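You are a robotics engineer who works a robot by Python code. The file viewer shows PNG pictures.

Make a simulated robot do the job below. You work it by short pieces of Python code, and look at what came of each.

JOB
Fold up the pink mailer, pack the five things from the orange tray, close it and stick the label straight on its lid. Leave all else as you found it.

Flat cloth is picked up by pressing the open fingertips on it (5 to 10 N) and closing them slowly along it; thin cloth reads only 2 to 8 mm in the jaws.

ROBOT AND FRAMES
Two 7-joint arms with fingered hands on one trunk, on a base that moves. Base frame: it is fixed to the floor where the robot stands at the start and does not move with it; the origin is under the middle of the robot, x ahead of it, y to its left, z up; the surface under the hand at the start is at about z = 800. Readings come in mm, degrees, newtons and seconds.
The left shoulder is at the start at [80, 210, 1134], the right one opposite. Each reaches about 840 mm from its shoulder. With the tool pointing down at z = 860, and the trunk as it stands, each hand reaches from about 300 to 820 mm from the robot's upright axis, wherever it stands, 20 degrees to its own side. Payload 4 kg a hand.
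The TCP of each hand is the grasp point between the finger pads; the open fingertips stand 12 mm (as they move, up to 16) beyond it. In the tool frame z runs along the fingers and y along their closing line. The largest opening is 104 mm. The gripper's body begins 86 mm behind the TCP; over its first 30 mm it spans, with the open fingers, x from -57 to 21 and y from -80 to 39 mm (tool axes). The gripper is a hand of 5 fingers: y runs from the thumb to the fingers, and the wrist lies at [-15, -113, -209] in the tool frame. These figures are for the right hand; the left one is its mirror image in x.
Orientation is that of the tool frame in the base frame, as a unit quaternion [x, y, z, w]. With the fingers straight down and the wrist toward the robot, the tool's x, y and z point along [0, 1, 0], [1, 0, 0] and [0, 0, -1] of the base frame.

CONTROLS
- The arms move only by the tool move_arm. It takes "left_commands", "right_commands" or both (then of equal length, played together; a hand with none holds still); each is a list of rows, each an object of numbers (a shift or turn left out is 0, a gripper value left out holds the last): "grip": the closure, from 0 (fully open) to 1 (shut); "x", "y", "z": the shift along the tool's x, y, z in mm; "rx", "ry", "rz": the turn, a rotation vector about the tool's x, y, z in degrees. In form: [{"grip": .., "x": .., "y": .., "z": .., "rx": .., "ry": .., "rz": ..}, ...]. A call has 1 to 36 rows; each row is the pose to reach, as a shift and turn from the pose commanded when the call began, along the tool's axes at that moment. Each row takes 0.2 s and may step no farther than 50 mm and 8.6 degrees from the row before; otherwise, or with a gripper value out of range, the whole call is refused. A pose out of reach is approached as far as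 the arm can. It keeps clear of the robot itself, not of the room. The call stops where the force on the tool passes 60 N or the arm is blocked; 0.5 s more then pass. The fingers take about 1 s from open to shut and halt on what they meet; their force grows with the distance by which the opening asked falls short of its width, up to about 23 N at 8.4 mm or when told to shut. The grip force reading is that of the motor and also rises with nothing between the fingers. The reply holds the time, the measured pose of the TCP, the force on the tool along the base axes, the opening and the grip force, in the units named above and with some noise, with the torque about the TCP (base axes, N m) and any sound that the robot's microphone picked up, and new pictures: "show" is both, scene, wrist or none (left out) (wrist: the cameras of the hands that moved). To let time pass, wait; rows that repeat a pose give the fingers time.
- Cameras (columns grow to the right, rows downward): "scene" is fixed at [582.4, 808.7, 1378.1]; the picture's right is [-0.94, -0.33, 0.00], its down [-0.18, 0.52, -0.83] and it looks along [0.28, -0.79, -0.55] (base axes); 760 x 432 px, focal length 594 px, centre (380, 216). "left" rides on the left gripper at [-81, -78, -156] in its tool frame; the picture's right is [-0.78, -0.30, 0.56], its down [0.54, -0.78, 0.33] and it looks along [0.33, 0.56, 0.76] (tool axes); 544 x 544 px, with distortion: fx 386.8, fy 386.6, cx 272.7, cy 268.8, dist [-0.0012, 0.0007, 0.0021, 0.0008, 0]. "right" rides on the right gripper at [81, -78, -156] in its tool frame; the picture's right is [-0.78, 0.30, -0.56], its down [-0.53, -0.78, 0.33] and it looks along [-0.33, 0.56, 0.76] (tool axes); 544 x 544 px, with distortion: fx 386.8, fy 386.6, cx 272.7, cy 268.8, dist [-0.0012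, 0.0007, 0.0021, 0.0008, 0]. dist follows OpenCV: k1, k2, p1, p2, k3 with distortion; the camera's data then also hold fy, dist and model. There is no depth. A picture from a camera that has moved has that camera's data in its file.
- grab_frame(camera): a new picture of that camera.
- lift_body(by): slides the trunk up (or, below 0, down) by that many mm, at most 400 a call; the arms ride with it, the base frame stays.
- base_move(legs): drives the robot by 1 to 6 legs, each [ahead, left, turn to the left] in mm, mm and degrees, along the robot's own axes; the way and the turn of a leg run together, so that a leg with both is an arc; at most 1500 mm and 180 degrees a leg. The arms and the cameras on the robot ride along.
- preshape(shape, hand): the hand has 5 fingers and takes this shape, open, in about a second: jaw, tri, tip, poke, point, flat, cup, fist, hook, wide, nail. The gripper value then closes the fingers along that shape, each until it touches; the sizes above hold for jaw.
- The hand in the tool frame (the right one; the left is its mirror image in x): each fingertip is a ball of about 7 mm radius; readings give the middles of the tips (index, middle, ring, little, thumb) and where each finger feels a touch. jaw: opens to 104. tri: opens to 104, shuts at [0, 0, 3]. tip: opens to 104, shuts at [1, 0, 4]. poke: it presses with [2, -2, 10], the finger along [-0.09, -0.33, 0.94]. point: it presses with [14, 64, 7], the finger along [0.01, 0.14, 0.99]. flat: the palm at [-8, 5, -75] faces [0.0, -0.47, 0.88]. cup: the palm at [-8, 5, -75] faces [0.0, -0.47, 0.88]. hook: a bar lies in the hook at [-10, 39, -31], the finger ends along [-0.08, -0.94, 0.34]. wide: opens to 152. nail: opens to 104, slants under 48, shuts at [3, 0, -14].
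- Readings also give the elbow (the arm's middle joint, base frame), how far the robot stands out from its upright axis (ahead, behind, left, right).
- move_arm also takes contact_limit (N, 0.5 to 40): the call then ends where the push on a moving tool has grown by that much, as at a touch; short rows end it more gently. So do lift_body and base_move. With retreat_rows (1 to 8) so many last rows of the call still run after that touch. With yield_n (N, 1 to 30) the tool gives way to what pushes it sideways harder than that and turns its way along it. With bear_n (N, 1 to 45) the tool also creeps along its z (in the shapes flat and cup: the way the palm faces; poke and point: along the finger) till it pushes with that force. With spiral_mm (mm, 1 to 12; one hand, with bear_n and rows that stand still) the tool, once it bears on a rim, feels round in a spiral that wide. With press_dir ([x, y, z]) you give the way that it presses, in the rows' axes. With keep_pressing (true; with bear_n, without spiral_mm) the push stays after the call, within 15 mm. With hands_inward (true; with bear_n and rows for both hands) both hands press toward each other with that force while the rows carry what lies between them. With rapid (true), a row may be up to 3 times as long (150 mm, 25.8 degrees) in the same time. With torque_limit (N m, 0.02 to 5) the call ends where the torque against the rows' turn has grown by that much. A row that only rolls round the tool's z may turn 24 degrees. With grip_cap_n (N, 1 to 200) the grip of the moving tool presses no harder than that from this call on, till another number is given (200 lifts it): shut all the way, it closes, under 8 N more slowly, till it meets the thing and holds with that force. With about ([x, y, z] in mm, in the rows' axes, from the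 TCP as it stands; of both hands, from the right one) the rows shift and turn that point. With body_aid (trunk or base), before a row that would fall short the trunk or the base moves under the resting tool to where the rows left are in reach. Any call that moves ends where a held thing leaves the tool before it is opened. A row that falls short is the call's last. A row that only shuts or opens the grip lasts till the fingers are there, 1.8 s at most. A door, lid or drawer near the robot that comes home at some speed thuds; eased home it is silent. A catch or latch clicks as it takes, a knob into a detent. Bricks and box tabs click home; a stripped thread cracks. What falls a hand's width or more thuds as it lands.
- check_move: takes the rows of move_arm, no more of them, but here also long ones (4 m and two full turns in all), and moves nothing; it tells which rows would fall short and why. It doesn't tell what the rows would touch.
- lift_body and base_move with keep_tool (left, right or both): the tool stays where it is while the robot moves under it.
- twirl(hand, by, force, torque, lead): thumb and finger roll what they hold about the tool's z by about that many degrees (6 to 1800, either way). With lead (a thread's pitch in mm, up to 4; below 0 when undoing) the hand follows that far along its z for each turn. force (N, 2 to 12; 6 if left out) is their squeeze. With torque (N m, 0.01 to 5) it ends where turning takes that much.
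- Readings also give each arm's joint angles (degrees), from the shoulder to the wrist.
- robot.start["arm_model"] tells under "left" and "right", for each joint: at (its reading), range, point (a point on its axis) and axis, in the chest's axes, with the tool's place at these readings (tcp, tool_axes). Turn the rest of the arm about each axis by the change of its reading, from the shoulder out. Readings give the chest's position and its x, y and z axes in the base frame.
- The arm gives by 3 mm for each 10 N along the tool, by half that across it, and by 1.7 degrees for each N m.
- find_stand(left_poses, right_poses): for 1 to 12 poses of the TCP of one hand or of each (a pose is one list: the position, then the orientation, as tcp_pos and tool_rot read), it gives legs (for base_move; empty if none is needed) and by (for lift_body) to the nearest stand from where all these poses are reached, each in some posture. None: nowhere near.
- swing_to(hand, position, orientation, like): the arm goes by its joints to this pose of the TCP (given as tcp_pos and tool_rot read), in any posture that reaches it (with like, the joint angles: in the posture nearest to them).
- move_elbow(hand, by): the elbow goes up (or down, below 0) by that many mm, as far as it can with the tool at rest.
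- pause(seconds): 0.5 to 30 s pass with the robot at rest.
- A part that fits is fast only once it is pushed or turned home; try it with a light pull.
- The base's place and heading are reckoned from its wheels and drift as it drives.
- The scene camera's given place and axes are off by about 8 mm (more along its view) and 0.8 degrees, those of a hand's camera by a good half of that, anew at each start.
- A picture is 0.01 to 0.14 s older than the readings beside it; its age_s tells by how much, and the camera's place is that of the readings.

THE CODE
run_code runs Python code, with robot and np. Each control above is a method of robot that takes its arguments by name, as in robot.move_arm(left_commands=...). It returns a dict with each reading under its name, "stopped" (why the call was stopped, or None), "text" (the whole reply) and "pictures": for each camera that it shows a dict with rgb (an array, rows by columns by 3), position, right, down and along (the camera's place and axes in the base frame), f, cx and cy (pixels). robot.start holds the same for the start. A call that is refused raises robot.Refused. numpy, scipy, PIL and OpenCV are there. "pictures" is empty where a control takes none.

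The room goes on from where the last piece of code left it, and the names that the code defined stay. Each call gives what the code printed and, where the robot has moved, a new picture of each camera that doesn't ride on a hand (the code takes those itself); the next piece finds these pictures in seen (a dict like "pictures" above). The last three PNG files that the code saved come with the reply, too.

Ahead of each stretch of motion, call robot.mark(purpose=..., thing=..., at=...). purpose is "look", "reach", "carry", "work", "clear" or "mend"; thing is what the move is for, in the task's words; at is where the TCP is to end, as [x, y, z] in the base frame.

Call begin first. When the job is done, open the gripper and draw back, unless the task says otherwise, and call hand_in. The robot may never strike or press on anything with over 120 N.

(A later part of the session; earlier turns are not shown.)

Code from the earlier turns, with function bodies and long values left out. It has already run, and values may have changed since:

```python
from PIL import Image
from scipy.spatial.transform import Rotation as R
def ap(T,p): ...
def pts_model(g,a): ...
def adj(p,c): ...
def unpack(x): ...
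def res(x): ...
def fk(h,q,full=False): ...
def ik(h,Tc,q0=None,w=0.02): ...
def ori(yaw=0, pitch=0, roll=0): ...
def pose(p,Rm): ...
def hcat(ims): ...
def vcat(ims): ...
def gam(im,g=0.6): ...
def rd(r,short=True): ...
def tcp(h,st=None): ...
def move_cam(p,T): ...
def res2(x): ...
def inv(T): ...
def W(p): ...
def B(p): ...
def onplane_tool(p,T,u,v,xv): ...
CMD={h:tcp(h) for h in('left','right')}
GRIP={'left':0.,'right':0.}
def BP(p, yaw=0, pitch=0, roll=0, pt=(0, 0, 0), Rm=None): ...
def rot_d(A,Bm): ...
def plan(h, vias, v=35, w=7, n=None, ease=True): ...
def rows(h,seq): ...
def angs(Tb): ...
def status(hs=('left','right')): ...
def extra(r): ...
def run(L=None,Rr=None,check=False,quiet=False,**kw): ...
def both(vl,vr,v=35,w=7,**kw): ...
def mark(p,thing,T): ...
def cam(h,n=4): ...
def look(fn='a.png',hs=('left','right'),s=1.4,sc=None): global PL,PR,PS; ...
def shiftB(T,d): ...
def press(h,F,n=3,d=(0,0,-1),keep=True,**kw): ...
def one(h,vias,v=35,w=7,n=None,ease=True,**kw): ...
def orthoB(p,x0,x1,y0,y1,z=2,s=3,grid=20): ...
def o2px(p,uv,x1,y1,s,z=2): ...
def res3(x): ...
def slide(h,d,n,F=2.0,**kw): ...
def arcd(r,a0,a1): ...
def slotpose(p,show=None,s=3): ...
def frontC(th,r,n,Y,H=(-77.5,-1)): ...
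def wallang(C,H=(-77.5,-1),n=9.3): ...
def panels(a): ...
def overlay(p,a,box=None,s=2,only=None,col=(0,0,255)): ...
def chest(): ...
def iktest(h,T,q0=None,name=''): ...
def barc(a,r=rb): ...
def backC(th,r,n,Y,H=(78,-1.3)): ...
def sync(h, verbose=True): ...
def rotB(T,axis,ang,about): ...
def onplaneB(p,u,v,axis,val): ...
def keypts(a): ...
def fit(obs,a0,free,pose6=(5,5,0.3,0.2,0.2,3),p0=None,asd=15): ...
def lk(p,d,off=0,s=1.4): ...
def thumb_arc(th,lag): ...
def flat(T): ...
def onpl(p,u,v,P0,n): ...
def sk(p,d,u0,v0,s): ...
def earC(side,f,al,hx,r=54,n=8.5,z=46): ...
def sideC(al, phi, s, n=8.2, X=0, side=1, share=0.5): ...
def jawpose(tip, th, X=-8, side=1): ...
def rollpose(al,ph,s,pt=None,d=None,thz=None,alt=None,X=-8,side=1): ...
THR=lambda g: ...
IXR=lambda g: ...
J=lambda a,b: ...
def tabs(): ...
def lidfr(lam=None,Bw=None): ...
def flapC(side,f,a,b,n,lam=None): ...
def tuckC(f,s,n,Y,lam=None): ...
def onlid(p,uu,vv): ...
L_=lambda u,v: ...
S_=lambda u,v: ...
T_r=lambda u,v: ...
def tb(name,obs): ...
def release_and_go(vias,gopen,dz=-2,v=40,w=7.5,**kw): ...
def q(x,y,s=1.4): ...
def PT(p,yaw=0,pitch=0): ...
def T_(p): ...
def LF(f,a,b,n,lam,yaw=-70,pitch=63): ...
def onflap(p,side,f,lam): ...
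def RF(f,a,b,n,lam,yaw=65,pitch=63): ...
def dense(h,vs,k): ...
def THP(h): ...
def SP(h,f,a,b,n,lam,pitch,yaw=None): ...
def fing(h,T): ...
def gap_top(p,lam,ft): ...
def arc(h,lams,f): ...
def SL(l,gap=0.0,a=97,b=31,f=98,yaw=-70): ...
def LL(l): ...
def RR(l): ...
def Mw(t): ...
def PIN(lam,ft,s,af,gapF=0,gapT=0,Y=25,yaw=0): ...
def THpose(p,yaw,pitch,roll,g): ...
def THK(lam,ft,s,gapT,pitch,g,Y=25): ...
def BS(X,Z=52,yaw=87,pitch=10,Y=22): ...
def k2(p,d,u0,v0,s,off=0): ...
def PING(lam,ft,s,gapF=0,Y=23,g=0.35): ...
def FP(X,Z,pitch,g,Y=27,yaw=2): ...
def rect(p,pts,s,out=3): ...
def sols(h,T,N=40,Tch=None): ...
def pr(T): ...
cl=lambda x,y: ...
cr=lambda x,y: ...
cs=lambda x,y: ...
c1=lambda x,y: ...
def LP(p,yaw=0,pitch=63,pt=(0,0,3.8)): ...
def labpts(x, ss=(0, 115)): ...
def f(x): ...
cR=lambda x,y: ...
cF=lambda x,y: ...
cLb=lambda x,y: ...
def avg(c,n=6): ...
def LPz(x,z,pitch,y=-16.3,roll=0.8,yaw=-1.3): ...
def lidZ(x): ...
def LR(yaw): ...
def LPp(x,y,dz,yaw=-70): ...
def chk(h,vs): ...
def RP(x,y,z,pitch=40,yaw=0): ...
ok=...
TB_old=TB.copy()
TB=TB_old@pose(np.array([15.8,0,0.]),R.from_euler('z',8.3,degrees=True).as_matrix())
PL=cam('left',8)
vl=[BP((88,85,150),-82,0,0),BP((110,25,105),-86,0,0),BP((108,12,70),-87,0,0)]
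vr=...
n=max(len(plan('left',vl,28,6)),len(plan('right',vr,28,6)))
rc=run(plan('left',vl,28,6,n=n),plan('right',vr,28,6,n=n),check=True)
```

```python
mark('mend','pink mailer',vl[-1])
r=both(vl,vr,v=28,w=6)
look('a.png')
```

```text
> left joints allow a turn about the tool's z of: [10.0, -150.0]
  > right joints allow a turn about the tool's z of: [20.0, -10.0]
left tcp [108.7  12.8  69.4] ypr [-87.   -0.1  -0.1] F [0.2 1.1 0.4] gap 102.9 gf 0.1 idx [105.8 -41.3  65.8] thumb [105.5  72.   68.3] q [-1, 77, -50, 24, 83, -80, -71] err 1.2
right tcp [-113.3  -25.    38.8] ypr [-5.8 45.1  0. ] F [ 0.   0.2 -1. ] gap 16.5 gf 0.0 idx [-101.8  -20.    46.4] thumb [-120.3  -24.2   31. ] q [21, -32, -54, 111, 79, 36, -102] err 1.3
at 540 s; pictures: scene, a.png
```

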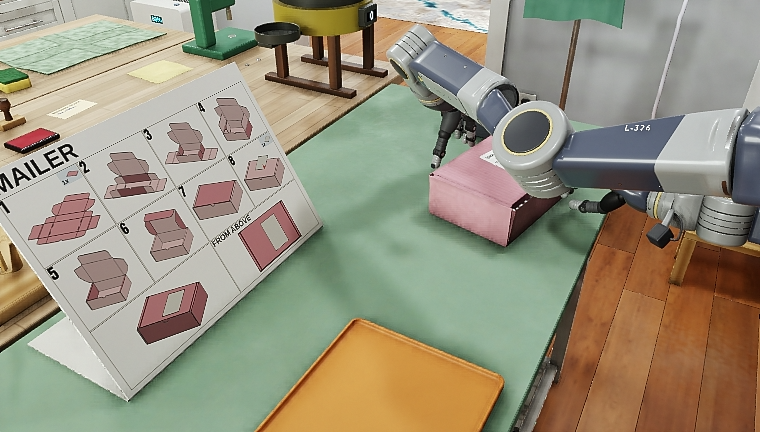

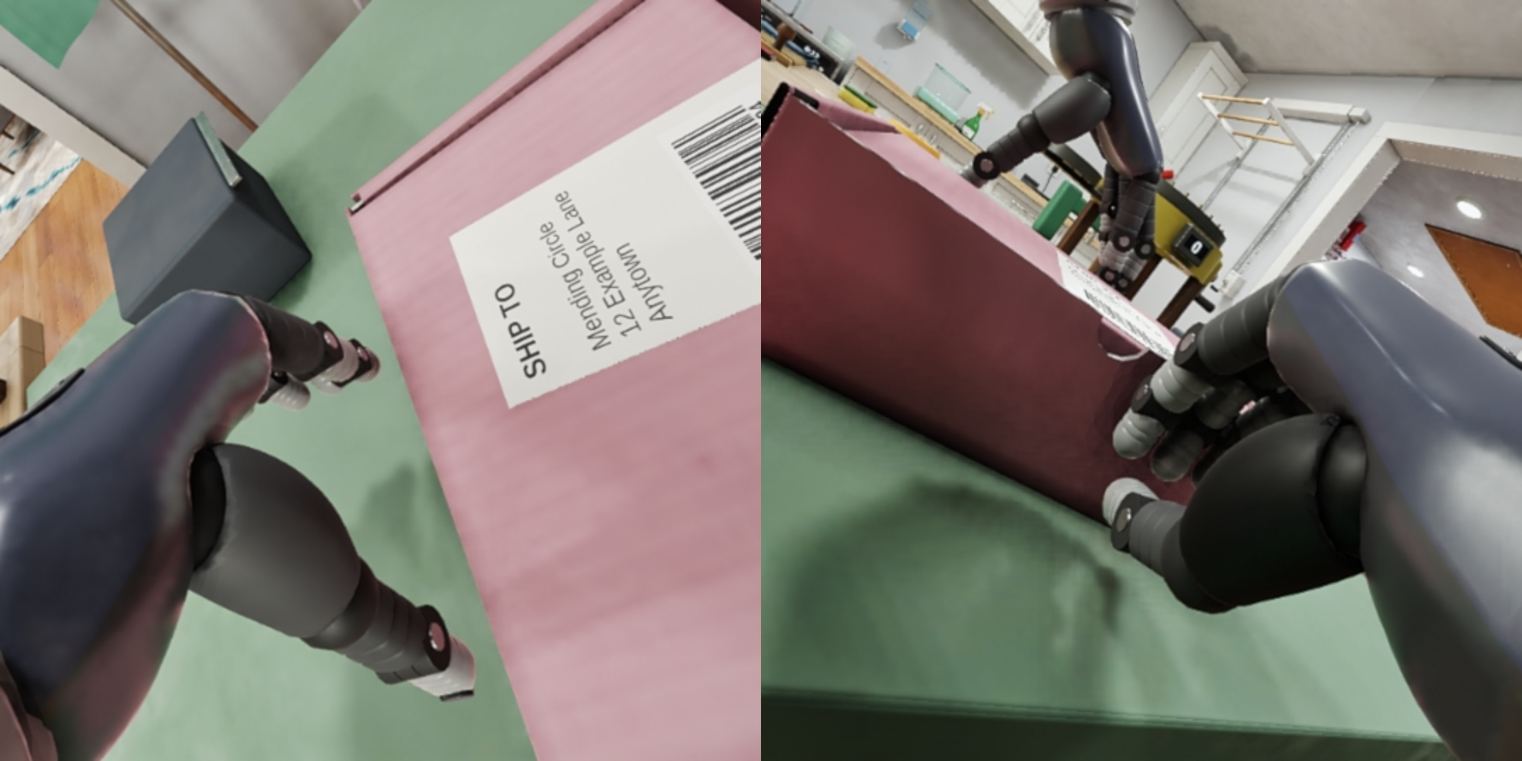

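```python
TL=BP((80,12,67),-87,0,0)
mark('mend','pink mailer',TL)
n=8
r=run(plan('left',[BP((96,12,67),-87,0,0),TL],n=n,ease=False),plan('right',[BP((-108,-25,39),-6,45)],n=4,ease=False),contact_limit=5)
sync('left'); sync('right')
look('a.png',sc=(400,40,640,260,5))
orthoB(PL,-110,110,-150,150,z=76,s=4).save('b.png')
```

```text
> left_touch: [[-12.3, 56.7, -7.3], -, -, -, [-7.9, -57.1, -5.8]]
  > right_touch: [-, [-9.5, 34.1, 0.8], -, -, -]
  > left joints allow a turn about the tool's z of: [20.0, -170.0]
  > right joints allow a turn about the tool's z of: [20.0, -10.0]
left tcp [82.  12.1 66.6] ypr [-86.7  -0.1  -0.2] F [3.7 0.7 0.5] gap 101.6 gf 0.0 idx [ 80.  -48.   63.9] thumb [79.5 71.1 64.8] q [5, 73, -54, 39, 84, -79, -63] err 2.1
right tcp [-109.6  -25.2   38.9] ypr [-6.1 45.3  0. ] F [-3.8 -0.   0.9] gap 16.0 gf 0.1 idx [-95.1 -20.8  47.8] thumb [-119.2  -24.2   25.4] q [22, -31, -55, 111, 80, 36, -103] err 1.7
sync left cmd-measured [-2.3 -0.1 -0.2] 0.42 cmd-tracked [-0.3 -0.  -0.6] 0.09
sync right cmd-measured [ 1.8 -0.1  0. ] 0.33 cmd-tracked [ 0.2 -0.3 -0.1] 0.06
at 543 s; pictures: scene, a.png, s.png, b.png
```

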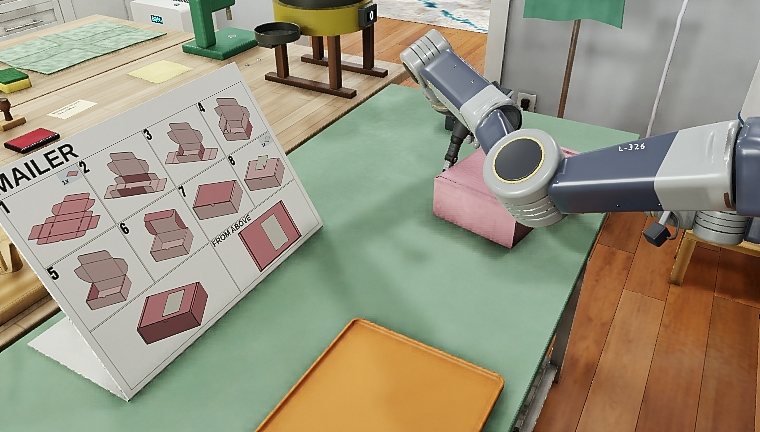

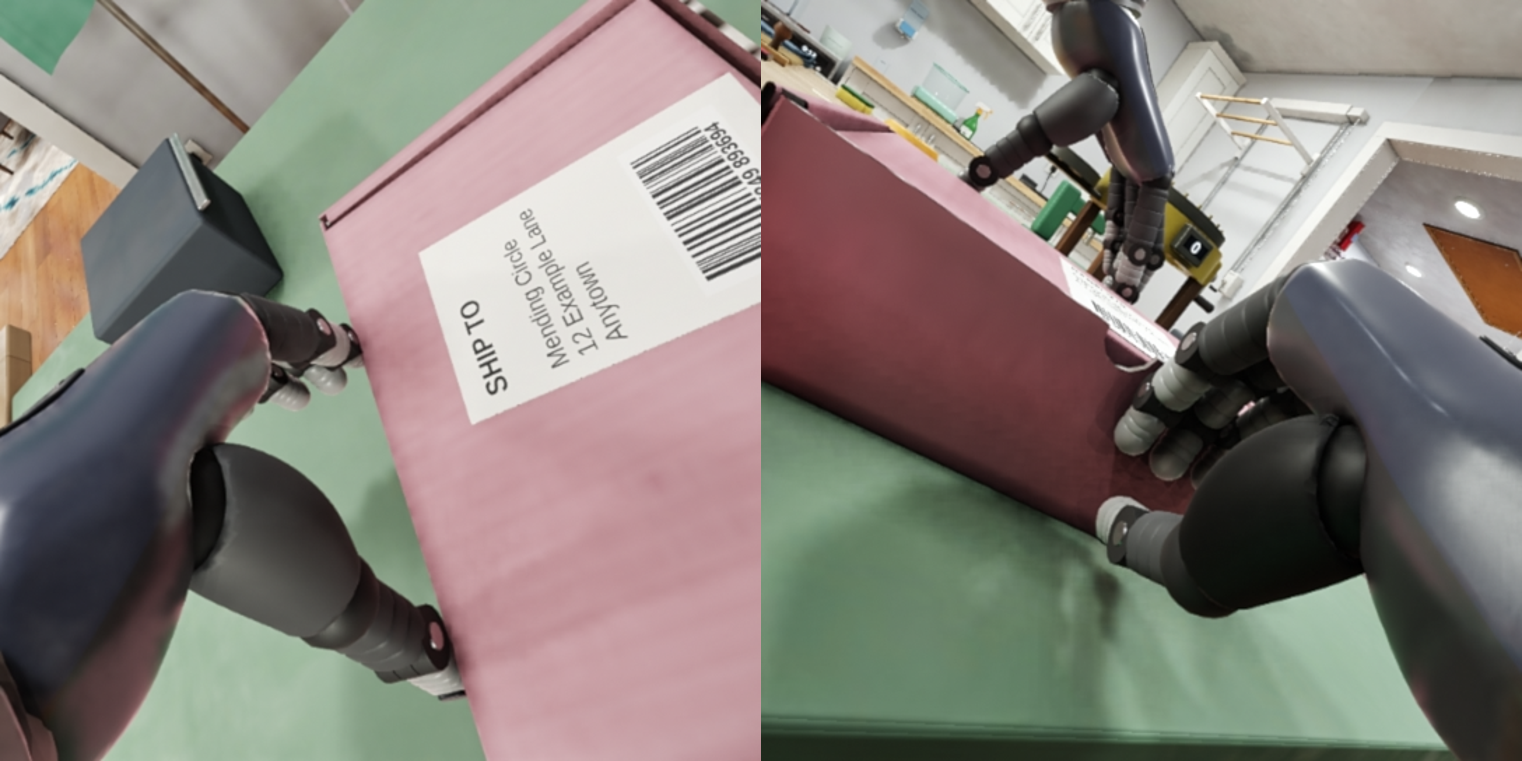

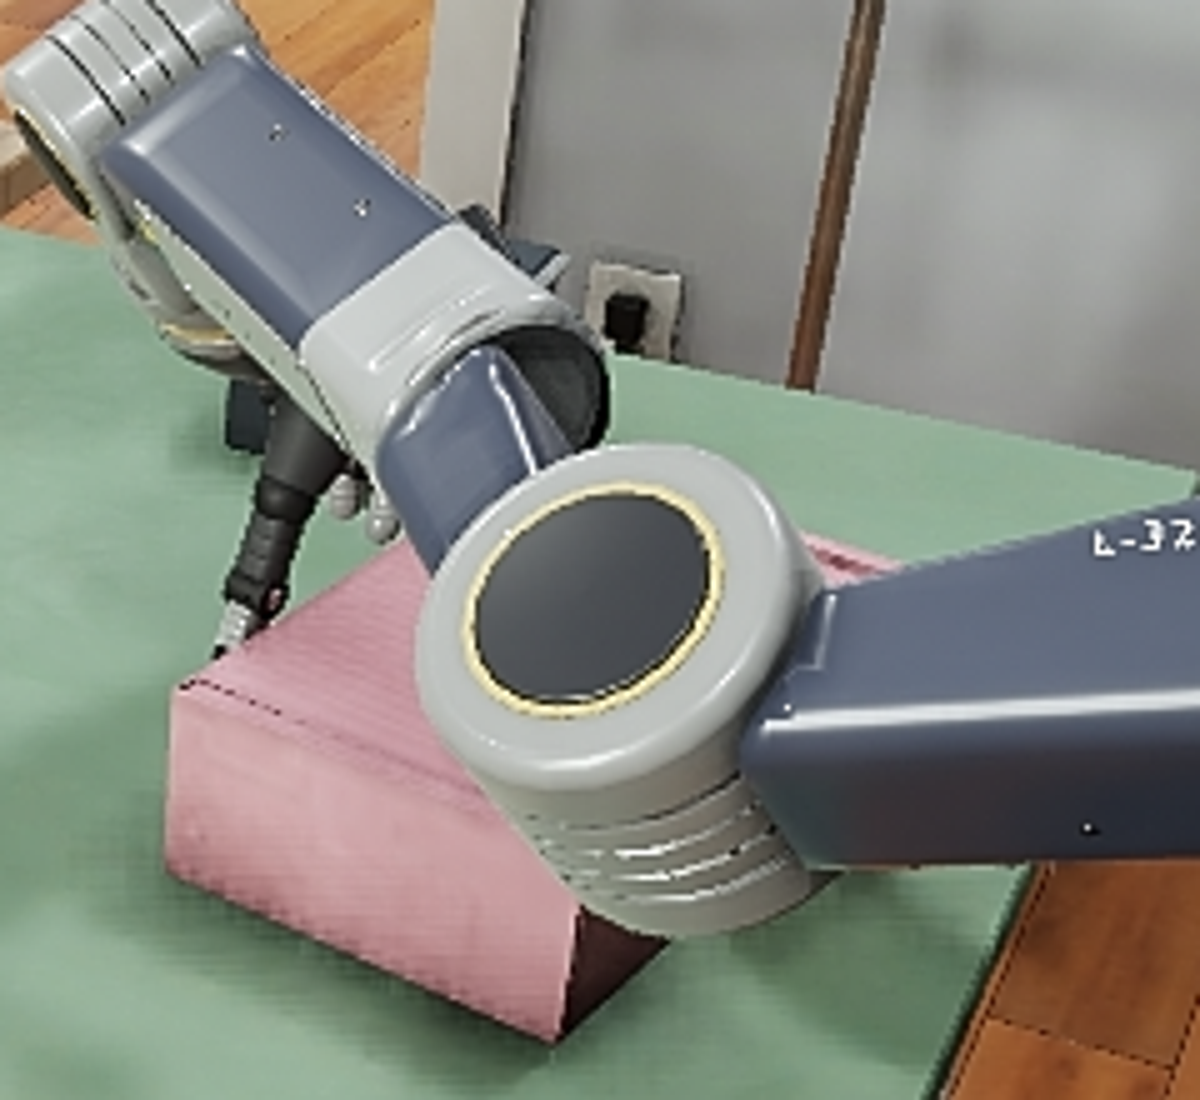

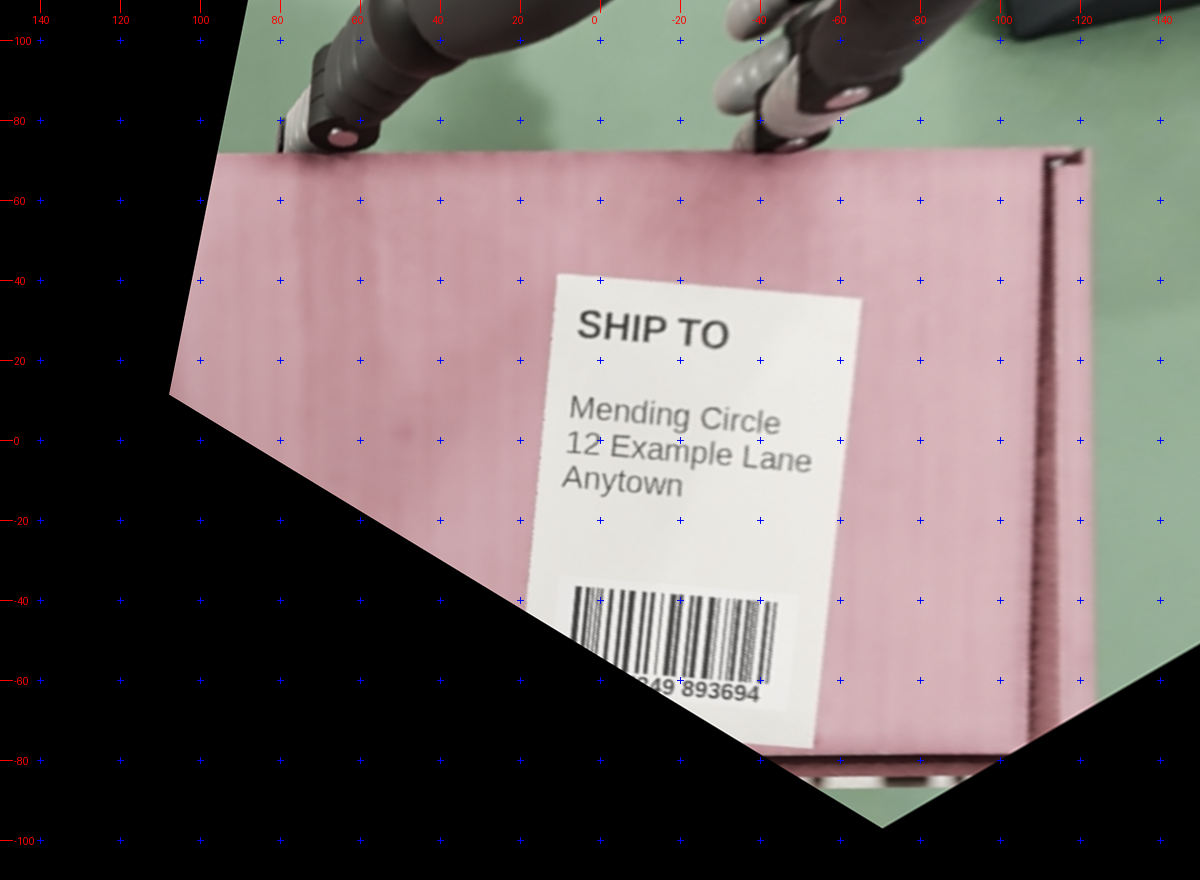

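```python
TL=shiftB(CMD['left'],(-7,0,0))
mark('mend','pink mailer',TL)
r=one('left',[TL],n=4,ease=False,contact_limit=3.5)
status(['right'])
sync('left'); sync('right')
look('a.png')
orthoB(PL,-110,110,-150,150,z=76,s=4).save('b.png')
```

```text
> left_touch: [[-12.8, 57.0, -4.6], -, -, -, [-8.1, -58.0, -5.1]]
  > right_touch: [-, [-9.9, 35.2, 0.1], -, -, -]
  > left joints allow a turn about the tool's z of: [20.0, -170.0]
  > stopped in row 4 (left hand): the force on the tool changed by as much as was asked; the commanded pose now lies on the row's line, as far along as the tool got
STOPPED stopped in row 4 (left hand): the force on the tool changed by as much as was asked; the commanded pose now lies on the row's line, as far along as the tool got
left tcp [77.5 13.5 66.9] ypr [-86.5   0.   -0.1] F [ 3.6  1.1 -0.3] gap 94.5 gf 0.2 idx [ 74.6 -45.8  63.6] thumb [73.  72.4 65.6] q [6, 72, -54, 41, 83, -79, -61] err 0.0
right tcp [-111.1  -25.4   39.3] ypr [-6.3 45.2  0.2] F [-4.  -0.4 -1.8] gap 16.3 gf 0.1 idx [-96.5 -21.   48.2] thumb [-120.7  -24.3   25.8] q [22, -31, -55, 111, 80, 36, -103] err 3.3
sync left cmd-measured [-0.8 -1.4 -0.6] 0.57 cmd-tracked [-0.8 -1.4 -0.6] 0.57
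sync right cmd-measured [1.1 0.3 0.1] 0.18 cmd-tracked [-2.2  0.2  0.5] 0.42
at 546 s; pictures: scene, a.png, b.png
```

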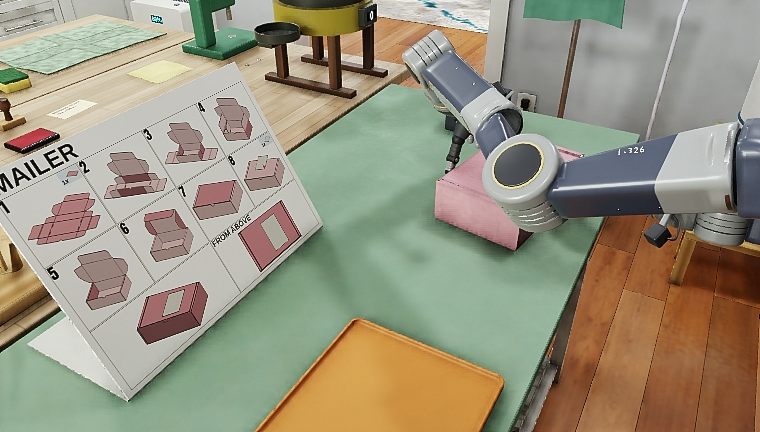

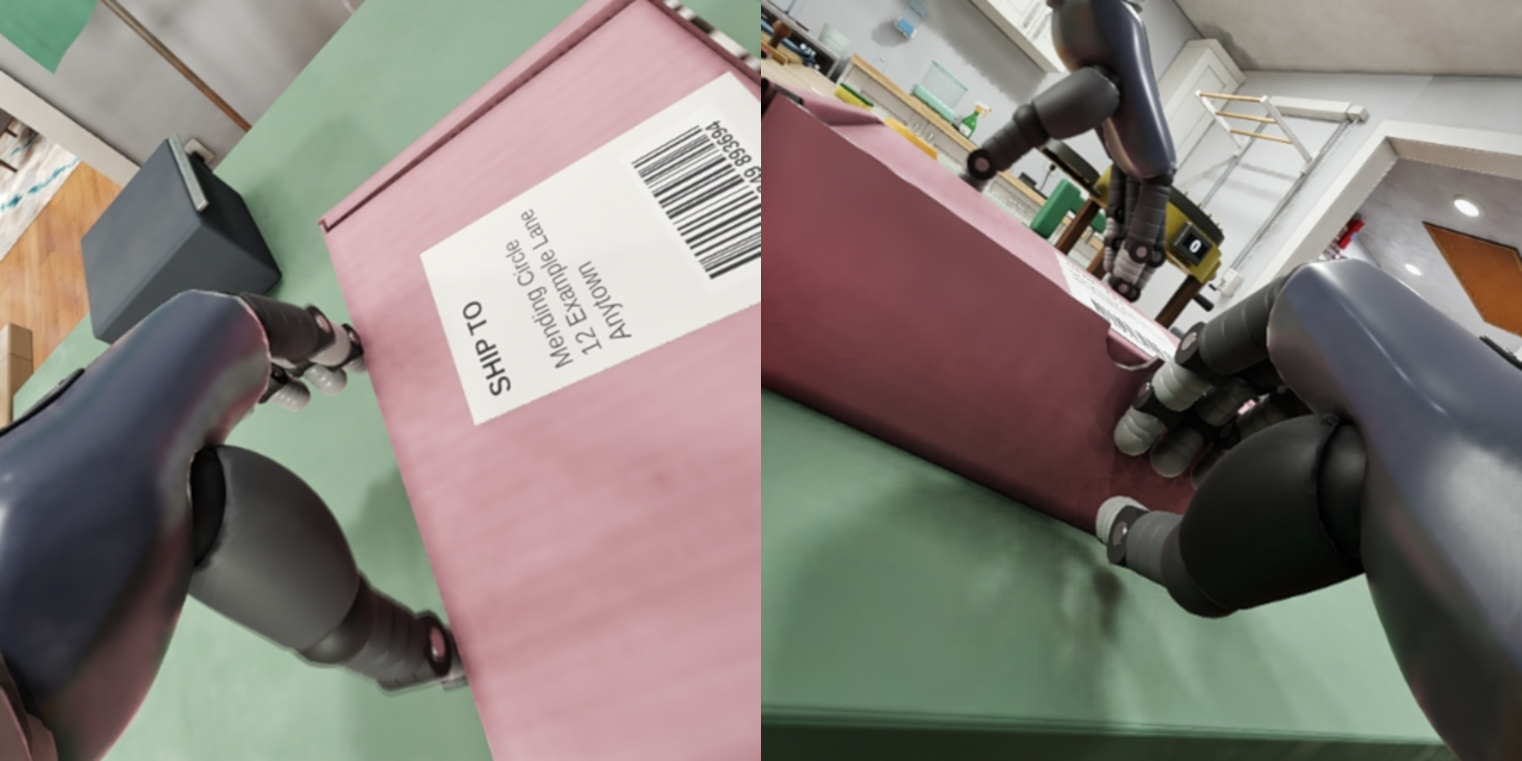

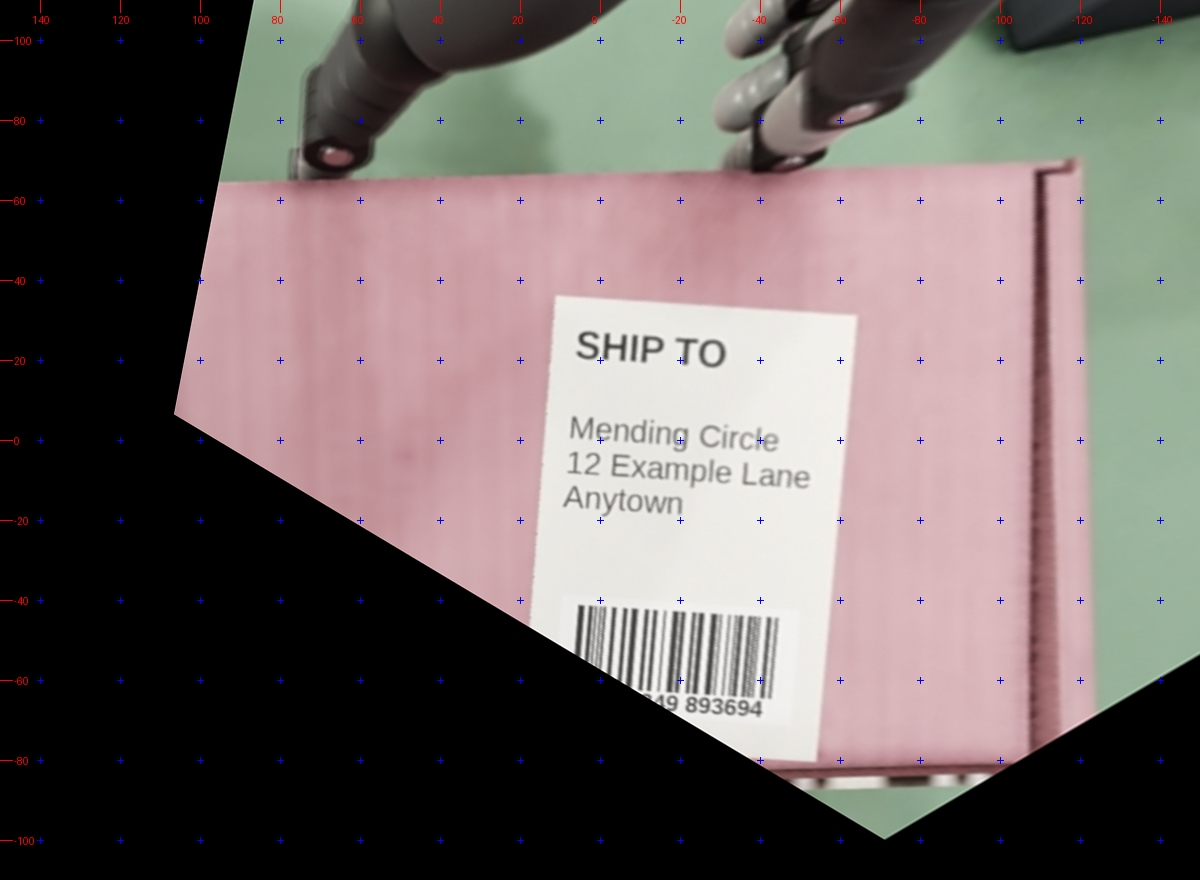

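```python
vl=[BP((92,13,72),-87,0,0),BP((92,40,120),-85,0,0),BP((70,110,165),-80,0,0),BP((40,185,195),-76,0,0)]
vr=[(BP((-123,-25,44),-6,45),0.85),(BP((-130,-35,90),-6,45),0.8),(BP((-125,-65,145),-5,45),0.4),(BP((-105,-110,200),-3,45),0.0)]
n=max(len(plan('left',vl,24,6)),len(plan('right',vr,24,6)))
rc=run(plan('left',vl,24,6,n=n),plan('right',vr,24,6,n=n),check=True)
if 'every row is in reach' in rc['text']:
    mark('clear','pink mailer',vl[-1])
    r=both(vl,vr,v=24,w=6)
    look('a.png',sc=(400,40,640,260,5))
    PL=cam('left',8)
    orthoB(PL,-110,110,-150,150,z=76,s=4).save('b.png')
```

```text
CHECK 12 every row is in reach
left fingertips at the last pose, as now bent (base frame): [[762.0, -13.0, 991.0], [778.0, -24.0, 992.0], [795.0, -27.0, 996.0], [810.0, -27.0, 1015.0], [783.0, 95.0, 994.0]]
right fingertips at the last pose, as now bent (base frame): [[545.0, -184.0, 1009.0], [538.0, -200.0, 1009.0], [529.0, -213.0, 1011.0], [516.0, -224.0, 1021.0], [522.0, -180.0, 987.0]]
  > left joints allow a turn about the tool's z of: [50.0, -200.0]
  > right joints allow a turn about the tool's z of: [240.0, 0.0]
left tcp [ 39.6 185.  196.8] ypr [-76.1  -0.3  -0. ] F [-1.  -0.5 -0. ] gap 97.6 gf 0.1 idx [ 46.9 129.8 192.6] thumb [ 25.7 241.7 194.8] q [31, 77, -48, 64, 86, -97, -49] err 1.9
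right tcp [-104.4 -110.8  201.3] ypr [-3.2 44.8  0. ] F [ 0.4 -0.6  0.2] gap 93.7 gf 0.1 idx [ -60.5 -107.4  239.5] thumb [-144.8 -108.4  159.4] q [31, -12, -63, 143, 137, 59, -161] err 1.7
at 555 s; pictures: scene, a.png, s.png, b.png
```

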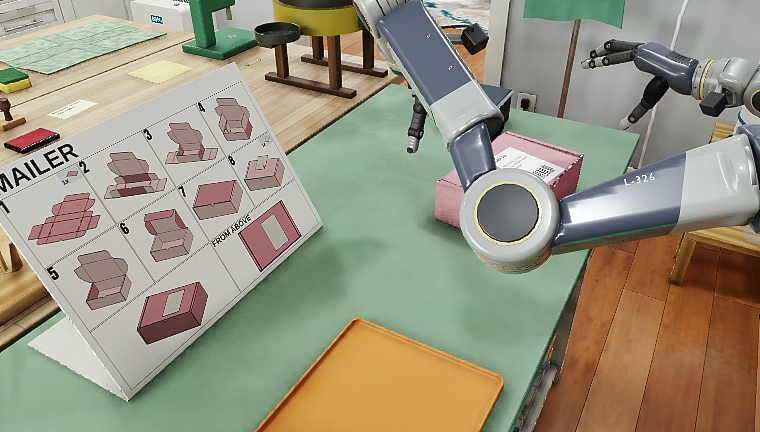

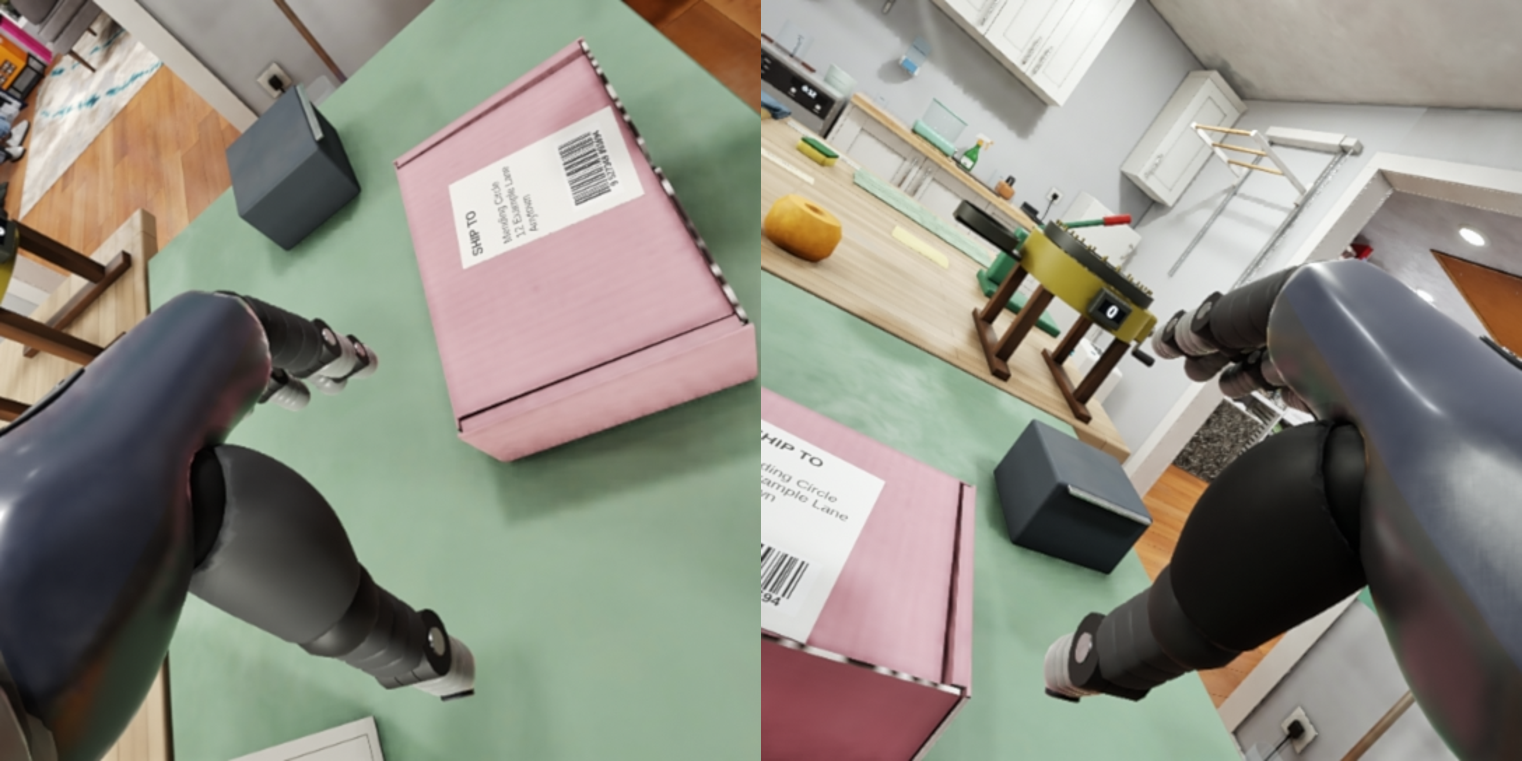

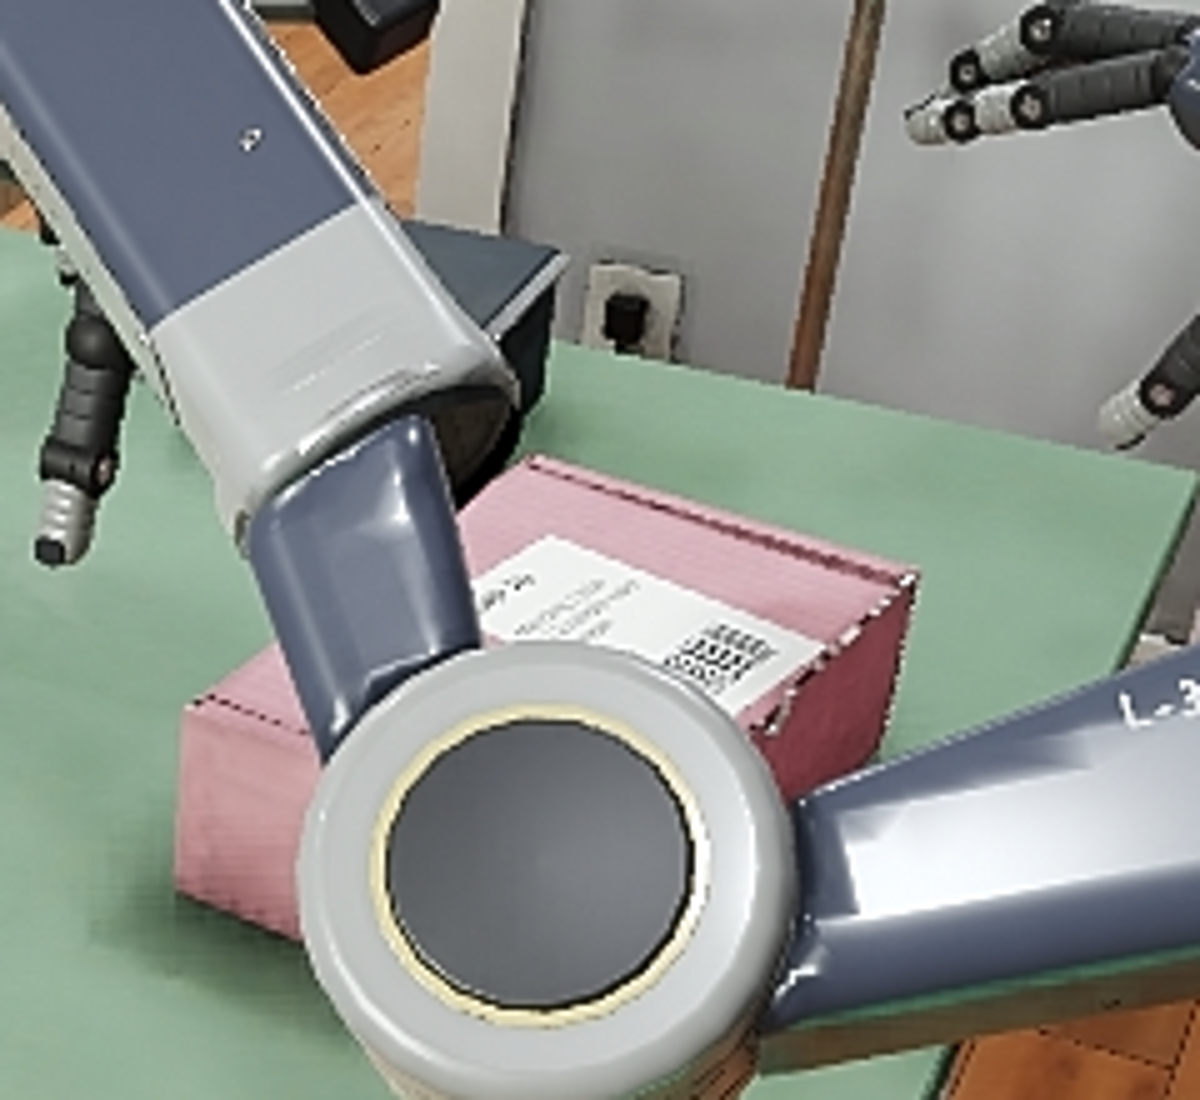

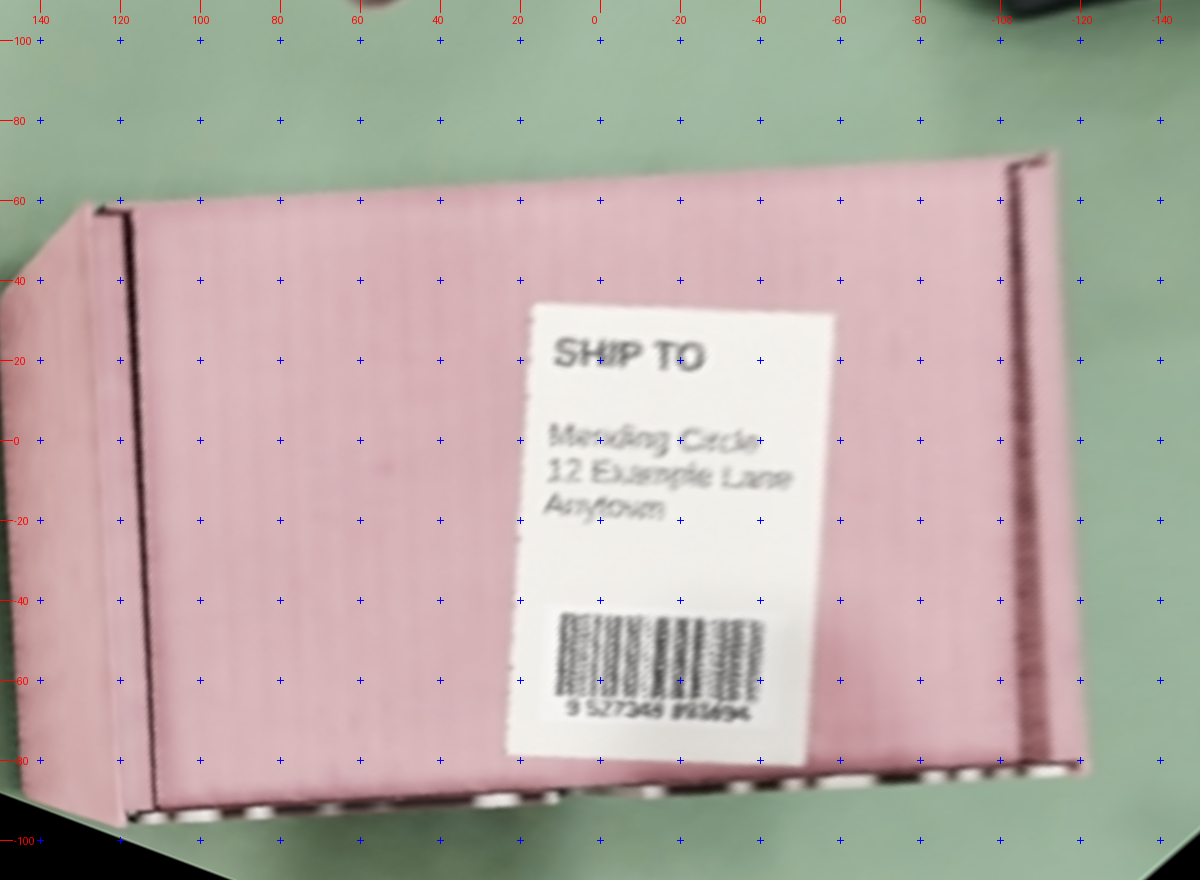

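```python
PS=cam('scene',6)
s0=robot.start['pictures']['scene']['rgb']
a=Image.fromarray(s0).resize((1140,648),Image.BICUBIC); b=Image.fromarray(PS['rgb']).resize((1140,648),Image.BICUBIC)
im=Image.new('RGB',(1140,1296)); im.paste(a,(0,0)); im.paste(b,(0,648)); im.save('a.png')
```

```text
at 558 s; pictures: a.png
```

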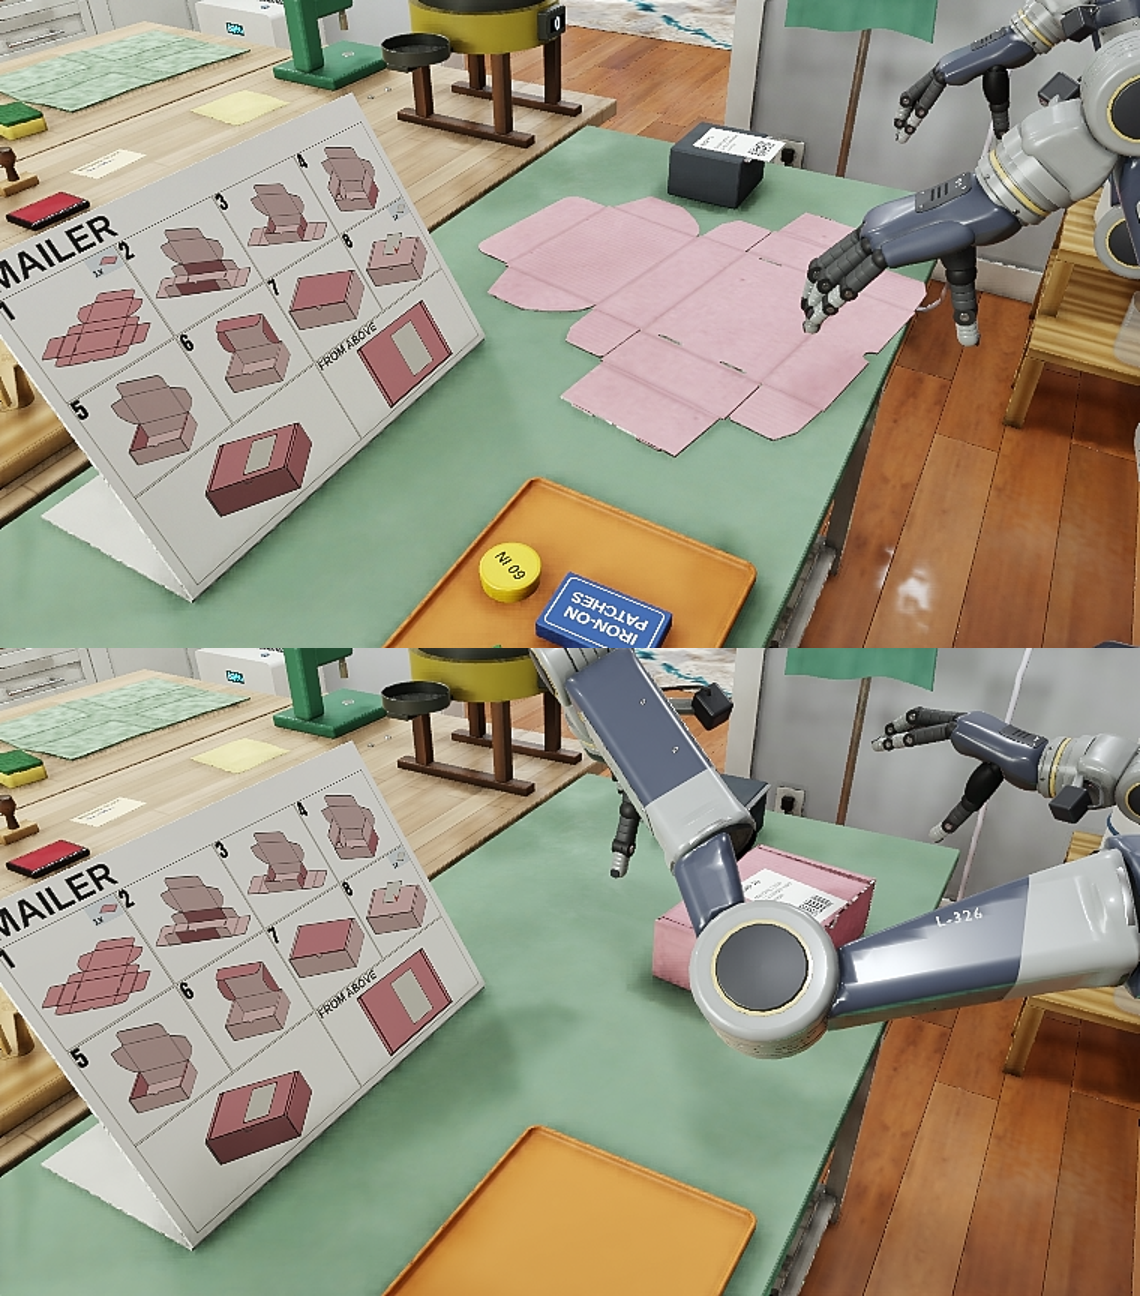

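Request:
hand_in()

```text
Handed in.
```

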